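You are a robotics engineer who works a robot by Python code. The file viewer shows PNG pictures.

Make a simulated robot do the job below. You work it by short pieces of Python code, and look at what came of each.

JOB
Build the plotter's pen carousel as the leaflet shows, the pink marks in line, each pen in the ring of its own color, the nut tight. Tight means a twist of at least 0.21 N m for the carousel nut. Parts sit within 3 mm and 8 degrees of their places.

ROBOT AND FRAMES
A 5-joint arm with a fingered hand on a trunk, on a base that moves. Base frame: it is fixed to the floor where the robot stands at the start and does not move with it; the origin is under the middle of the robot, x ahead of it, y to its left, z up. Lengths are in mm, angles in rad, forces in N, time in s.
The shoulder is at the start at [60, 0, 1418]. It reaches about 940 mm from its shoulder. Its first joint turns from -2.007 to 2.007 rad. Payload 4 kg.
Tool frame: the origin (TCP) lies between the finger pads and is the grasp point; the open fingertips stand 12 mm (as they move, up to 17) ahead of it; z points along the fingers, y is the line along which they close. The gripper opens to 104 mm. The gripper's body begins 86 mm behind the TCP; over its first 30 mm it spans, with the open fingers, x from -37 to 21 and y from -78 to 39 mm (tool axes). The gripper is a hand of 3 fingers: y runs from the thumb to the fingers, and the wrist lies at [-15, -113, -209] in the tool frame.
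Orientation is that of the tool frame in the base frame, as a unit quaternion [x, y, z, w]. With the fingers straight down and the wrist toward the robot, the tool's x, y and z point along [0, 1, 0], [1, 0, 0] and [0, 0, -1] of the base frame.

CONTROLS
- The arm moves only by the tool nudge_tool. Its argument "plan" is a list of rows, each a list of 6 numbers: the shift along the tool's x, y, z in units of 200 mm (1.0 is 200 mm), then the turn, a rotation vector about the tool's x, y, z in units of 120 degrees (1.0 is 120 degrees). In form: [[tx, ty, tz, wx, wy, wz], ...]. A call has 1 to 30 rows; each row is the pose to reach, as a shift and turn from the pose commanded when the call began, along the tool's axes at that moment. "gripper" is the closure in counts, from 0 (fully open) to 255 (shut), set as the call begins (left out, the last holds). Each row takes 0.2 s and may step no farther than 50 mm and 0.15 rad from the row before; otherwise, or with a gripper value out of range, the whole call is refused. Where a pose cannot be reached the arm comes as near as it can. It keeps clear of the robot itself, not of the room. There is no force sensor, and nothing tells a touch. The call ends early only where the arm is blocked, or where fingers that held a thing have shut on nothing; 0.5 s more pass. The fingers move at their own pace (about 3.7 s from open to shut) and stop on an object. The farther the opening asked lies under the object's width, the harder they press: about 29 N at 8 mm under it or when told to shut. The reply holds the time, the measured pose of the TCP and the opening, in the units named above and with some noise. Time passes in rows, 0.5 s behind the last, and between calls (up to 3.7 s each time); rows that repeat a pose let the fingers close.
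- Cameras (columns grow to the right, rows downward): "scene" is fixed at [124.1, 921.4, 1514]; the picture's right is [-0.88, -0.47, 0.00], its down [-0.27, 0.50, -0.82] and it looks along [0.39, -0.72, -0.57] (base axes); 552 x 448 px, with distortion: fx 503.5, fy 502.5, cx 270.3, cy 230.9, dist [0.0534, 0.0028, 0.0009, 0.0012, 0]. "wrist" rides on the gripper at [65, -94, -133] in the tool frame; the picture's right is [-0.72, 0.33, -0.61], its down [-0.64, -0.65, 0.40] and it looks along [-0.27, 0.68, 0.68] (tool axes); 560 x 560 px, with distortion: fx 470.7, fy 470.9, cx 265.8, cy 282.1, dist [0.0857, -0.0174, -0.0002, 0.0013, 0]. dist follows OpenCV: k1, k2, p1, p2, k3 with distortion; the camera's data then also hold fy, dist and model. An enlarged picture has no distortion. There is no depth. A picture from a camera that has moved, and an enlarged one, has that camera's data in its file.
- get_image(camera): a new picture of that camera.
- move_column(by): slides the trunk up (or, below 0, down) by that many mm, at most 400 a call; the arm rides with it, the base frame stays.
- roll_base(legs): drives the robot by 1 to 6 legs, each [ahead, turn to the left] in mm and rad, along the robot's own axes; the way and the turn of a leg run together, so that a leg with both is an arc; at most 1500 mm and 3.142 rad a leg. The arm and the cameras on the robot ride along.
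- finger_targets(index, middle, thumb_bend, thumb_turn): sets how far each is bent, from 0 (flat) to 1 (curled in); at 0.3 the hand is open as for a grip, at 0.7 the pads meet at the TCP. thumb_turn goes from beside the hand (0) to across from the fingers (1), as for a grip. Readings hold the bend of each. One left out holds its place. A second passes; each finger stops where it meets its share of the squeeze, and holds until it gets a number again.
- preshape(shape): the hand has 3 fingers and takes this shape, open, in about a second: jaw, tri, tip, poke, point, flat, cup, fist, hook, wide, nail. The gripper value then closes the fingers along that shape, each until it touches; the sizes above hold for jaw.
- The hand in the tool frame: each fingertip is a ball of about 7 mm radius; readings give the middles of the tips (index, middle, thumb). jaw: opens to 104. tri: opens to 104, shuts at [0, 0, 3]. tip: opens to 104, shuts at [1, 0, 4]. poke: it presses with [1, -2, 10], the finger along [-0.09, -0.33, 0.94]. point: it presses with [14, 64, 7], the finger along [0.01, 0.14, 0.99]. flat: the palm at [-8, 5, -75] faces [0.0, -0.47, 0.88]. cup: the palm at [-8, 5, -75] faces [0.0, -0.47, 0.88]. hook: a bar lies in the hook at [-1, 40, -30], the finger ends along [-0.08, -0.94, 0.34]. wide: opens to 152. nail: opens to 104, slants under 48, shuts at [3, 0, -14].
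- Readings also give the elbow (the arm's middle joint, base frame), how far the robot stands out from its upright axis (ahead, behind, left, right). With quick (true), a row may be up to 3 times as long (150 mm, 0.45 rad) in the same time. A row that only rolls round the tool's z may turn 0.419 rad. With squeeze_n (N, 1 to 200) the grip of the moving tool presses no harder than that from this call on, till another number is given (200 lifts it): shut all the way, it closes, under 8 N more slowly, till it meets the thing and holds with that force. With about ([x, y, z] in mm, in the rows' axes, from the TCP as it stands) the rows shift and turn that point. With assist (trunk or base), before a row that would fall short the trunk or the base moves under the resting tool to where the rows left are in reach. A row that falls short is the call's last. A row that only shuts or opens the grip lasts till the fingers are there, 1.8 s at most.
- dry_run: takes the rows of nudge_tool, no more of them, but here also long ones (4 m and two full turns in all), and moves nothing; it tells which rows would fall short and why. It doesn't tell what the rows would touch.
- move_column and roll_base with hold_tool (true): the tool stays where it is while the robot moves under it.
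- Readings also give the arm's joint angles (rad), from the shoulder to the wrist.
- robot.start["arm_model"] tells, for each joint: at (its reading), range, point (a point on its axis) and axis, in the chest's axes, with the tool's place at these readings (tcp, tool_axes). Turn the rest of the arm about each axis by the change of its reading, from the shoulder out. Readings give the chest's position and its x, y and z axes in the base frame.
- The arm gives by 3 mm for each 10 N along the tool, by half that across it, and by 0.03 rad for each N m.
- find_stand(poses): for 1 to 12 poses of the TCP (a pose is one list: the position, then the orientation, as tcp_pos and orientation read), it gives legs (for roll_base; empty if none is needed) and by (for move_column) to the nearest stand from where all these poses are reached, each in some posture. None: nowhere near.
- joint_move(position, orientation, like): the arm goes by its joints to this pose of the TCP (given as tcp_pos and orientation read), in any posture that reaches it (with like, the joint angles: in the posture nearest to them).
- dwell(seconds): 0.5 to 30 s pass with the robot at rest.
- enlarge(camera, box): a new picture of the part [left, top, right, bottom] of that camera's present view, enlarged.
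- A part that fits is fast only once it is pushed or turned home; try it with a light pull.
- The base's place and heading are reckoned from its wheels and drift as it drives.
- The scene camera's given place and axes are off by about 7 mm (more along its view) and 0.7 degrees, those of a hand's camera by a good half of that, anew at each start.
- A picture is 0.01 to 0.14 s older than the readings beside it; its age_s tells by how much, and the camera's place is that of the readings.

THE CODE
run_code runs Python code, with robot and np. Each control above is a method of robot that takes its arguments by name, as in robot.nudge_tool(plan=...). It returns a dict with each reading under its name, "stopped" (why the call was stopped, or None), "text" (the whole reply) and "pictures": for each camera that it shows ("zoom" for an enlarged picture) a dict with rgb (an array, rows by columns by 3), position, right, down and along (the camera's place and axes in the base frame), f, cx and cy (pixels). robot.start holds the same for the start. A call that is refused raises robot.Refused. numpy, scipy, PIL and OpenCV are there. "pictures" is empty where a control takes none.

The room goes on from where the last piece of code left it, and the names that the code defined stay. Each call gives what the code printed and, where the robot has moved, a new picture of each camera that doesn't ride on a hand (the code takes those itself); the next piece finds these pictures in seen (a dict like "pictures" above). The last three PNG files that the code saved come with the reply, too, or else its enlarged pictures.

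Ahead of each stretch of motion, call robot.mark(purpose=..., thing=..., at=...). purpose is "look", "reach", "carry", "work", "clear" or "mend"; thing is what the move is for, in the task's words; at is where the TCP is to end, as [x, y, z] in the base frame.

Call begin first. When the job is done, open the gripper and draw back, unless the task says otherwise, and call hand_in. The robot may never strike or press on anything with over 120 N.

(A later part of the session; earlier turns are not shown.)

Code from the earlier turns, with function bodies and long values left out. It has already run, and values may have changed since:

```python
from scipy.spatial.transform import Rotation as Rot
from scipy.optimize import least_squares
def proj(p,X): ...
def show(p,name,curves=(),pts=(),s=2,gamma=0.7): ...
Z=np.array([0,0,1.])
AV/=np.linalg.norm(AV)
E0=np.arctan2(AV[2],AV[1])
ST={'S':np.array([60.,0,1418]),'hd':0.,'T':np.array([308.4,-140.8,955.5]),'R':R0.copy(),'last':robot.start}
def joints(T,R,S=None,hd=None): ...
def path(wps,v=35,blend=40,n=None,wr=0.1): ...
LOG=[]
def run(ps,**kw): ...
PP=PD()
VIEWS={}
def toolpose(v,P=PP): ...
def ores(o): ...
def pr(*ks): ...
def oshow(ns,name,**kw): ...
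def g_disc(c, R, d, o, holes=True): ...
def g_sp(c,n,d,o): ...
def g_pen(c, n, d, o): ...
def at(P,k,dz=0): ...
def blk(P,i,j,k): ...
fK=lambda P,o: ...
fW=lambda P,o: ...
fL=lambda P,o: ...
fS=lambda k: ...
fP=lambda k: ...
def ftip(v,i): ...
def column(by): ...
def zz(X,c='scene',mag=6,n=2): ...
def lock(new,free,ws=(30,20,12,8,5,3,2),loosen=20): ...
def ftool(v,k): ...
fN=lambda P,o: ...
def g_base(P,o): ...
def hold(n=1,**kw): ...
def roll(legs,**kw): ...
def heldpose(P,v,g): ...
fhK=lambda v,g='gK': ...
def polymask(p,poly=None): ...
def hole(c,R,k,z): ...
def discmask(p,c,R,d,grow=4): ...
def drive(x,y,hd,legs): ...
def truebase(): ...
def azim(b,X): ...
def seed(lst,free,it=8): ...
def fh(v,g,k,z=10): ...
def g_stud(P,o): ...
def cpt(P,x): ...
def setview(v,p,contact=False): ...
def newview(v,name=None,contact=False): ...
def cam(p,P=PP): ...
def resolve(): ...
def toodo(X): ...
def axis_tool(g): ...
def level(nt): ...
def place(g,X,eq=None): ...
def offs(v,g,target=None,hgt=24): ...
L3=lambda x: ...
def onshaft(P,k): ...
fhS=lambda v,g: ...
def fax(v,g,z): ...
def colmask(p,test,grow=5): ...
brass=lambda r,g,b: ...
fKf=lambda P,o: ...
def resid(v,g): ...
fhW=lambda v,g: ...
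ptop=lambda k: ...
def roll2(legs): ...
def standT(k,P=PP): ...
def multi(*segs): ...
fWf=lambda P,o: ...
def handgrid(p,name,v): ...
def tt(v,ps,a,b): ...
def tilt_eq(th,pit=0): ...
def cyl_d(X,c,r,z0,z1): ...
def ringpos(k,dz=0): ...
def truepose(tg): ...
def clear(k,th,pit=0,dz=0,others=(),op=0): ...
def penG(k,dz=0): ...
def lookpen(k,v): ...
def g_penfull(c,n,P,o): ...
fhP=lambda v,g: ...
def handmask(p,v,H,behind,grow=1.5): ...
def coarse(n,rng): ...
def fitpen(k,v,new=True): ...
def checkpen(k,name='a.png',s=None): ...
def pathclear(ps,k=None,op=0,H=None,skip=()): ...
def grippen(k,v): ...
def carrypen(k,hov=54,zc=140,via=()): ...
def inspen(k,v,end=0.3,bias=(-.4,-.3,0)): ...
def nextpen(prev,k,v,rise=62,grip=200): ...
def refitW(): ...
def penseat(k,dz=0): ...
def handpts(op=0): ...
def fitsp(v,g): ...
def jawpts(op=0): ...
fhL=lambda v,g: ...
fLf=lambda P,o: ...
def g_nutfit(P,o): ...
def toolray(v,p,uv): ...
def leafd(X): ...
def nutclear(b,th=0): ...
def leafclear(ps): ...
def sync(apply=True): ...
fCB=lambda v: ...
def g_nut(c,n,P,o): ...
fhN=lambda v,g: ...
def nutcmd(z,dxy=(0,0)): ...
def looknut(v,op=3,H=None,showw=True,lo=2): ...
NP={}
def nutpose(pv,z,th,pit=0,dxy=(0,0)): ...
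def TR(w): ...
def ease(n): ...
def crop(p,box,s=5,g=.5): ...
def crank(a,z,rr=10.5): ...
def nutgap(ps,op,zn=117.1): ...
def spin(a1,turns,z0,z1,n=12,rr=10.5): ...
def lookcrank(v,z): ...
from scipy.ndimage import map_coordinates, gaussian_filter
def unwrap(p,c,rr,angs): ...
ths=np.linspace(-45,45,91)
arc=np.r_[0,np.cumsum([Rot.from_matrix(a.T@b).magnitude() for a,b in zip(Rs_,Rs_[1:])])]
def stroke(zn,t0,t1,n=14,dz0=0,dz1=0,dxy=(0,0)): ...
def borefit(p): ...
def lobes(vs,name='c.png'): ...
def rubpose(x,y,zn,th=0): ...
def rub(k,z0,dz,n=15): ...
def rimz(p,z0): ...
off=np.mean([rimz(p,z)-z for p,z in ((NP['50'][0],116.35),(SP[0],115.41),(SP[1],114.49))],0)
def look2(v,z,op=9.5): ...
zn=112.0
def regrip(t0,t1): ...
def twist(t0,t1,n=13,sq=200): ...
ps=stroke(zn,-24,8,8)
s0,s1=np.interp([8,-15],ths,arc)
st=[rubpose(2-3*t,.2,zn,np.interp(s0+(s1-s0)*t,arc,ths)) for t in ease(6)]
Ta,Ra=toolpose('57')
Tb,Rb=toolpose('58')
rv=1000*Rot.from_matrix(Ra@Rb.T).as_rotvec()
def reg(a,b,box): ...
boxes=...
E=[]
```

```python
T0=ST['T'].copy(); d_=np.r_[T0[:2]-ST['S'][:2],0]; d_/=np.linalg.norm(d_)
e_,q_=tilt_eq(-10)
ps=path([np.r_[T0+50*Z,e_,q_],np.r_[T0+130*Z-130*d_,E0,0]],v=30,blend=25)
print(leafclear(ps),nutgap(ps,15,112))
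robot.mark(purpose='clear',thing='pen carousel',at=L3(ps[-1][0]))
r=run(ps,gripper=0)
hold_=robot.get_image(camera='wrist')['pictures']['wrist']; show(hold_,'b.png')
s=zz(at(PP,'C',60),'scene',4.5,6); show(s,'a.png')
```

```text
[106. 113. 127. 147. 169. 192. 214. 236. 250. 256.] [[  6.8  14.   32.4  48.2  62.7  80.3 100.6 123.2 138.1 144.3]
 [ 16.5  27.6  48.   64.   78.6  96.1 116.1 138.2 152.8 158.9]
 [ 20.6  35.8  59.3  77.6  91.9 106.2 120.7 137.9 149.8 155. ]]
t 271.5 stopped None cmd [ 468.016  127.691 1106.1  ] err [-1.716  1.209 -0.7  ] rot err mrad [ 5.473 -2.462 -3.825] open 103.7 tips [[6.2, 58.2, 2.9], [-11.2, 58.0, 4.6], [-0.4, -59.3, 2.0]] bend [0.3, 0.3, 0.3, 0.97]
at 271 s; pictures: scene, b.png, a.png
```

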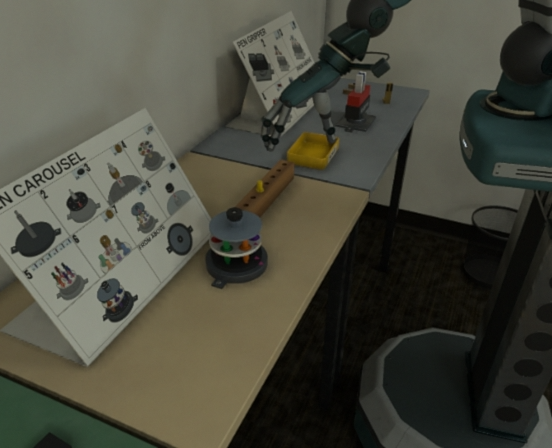

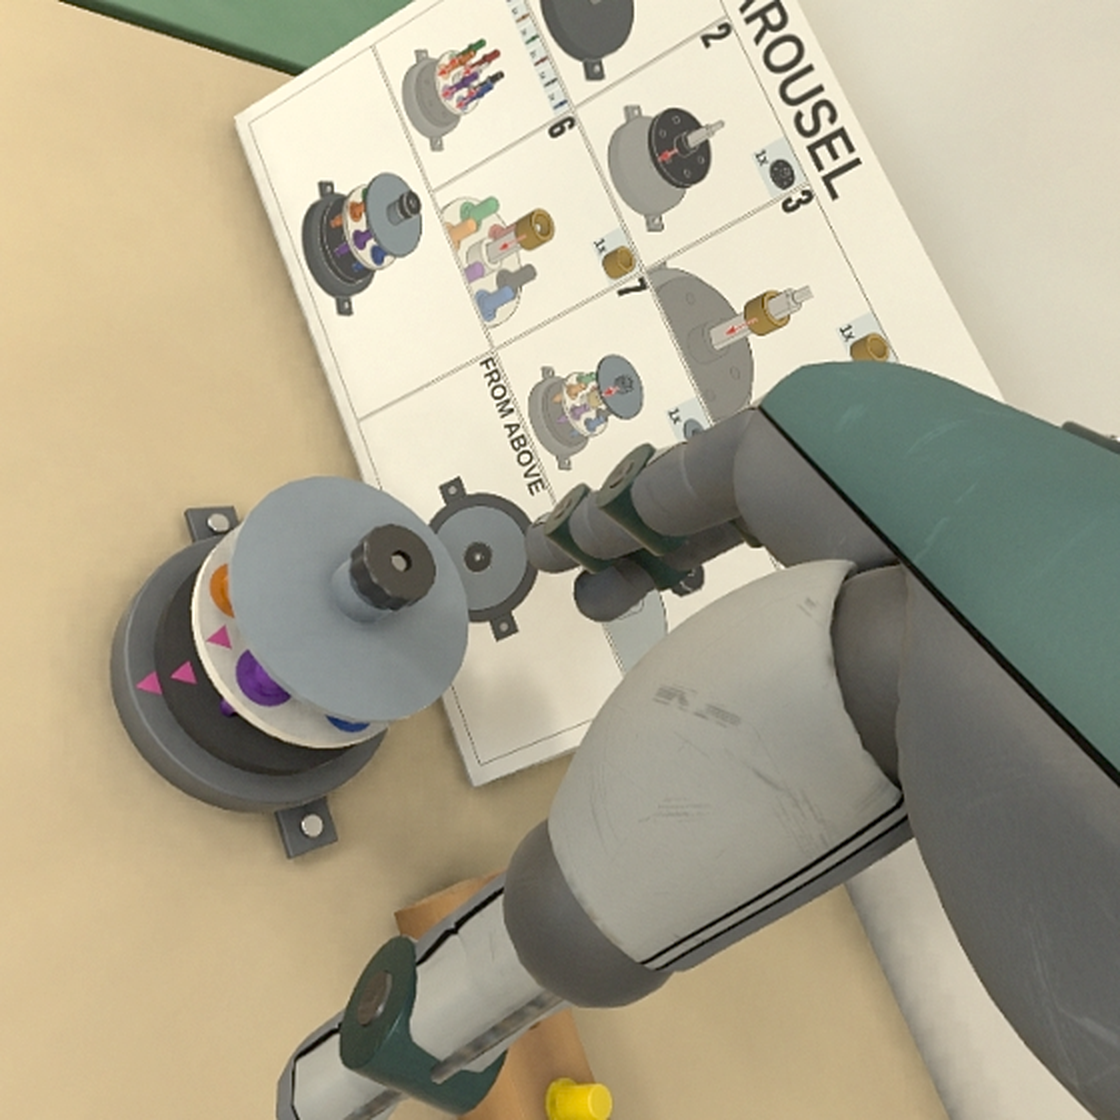

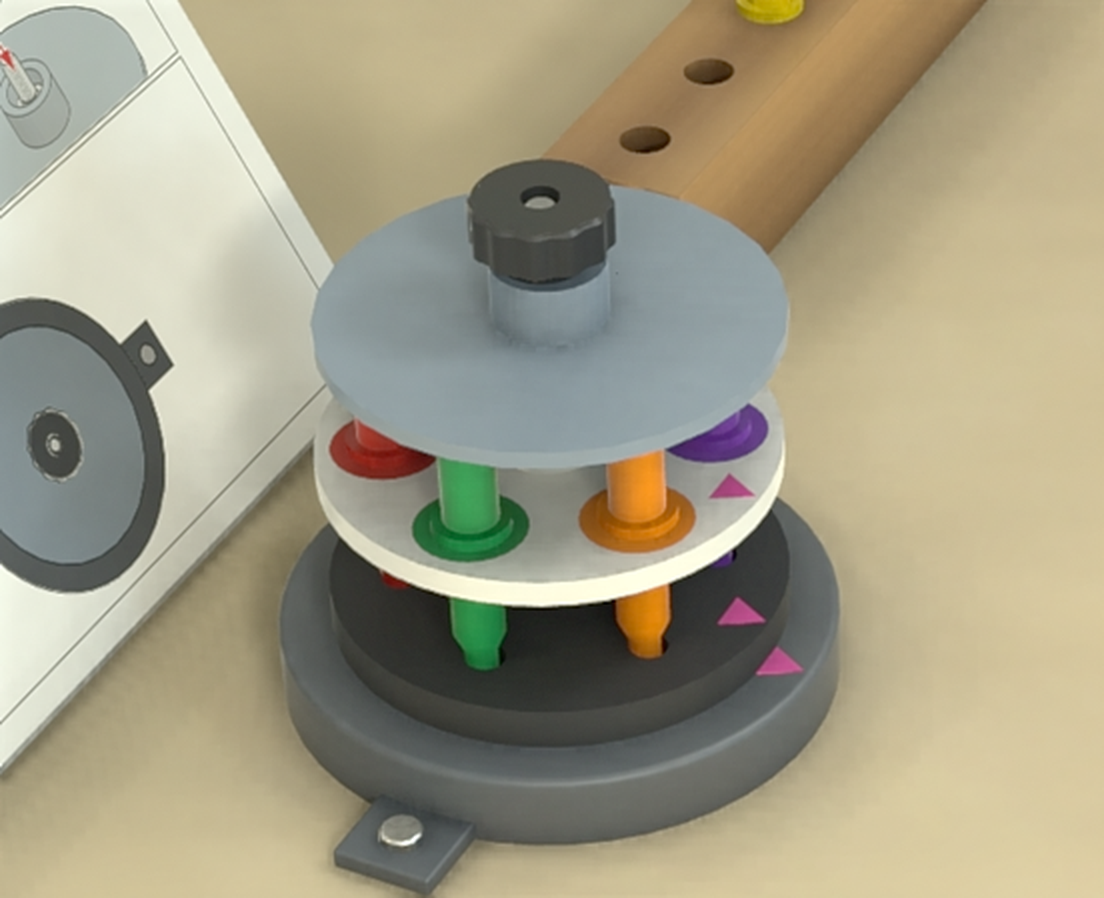

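```python
from scipy.ndimage import label
a=np.asarray(s['rgb'],float); m=(a[...,0]>1.6*a[...,1])&(a[...,2]>1.2*a[...,1])&(a[...,0]>1.15*a[...,2])
lb,n=label(m); bl=sorted([(np.nonzero(lb==k)[0].mean(),np.nonzero(lb==k)[1].mean()) for k in range(1,n+1) if (lb==k).sum()>60]); print(bl,PP['dW'],PP.get('dK'))
o=cam(s)
for (v,u),z in zip(bl,(64,28,18)):
    x=least_squares(lambda x:proj(o,at(PP,'C',z)+[x[0],x[1],0])[0]-[u,v],[-40,0]).x; print(z,np.hypot(*x),np.degrees(np.arctan2(x[1],x[0])))
s2=zz(at(PP,'C',110),n=5); print('nut',rimz(s2,112)-off, 'nut shift px since release',reg(s2,NP['58'][0],(235,195,310,232)))
for k in ('green','orange'): checkpen(k,None)
newview('59'); w=zz(at(PP,'C',65),'wrist',2.6,3); show(w,'a.png')
```

```text
[(np.float64(244.09558823529412), np.float64(364.9852941176471)), (np.float64(306.85770750988144), np.float64(369.72727272727275)), (np.float64(331.66818181818184), np.float64(388.52272727272725))] [ 6.183 52.115 19.982 13.101 36.003 12.695] [ 9.968 52.049 23.964 13.072 35.998  4.215]
64 44.405947166475364 -177.44149691406736
28 45.26430851032261 -175.13764551526597
18 55.044546797586825 -176.70875656661306
nut [112.008 112.036] nut shift px since release [ 0.03 -0.18]
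{'tmp': (0.24, 55)}
fgreen [-0.243 -0.16  -0.108 20.327 11.916] +- [ 0.26  0.34  0.43 23.82 30.14]
{'tmp': (0.25, 57)}
forange [-0.24  -0.138  0.886 -9.407  5.998] +- [ 0.24  0.35  0.4  21.07 28.41]
at 271 s; pictures: a.png
```

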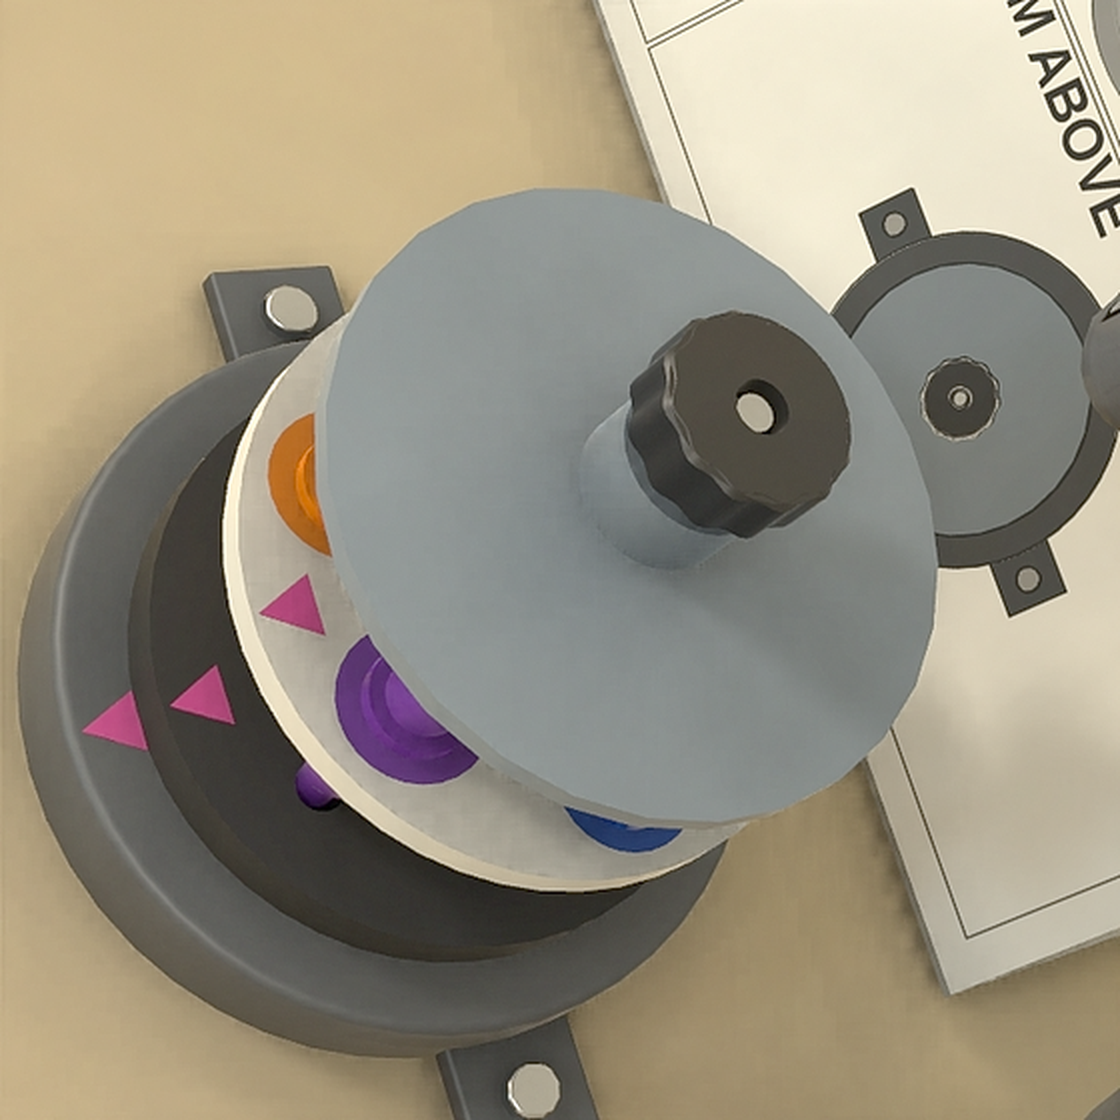

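Request:
hand_in()

```text
Handed in.
```

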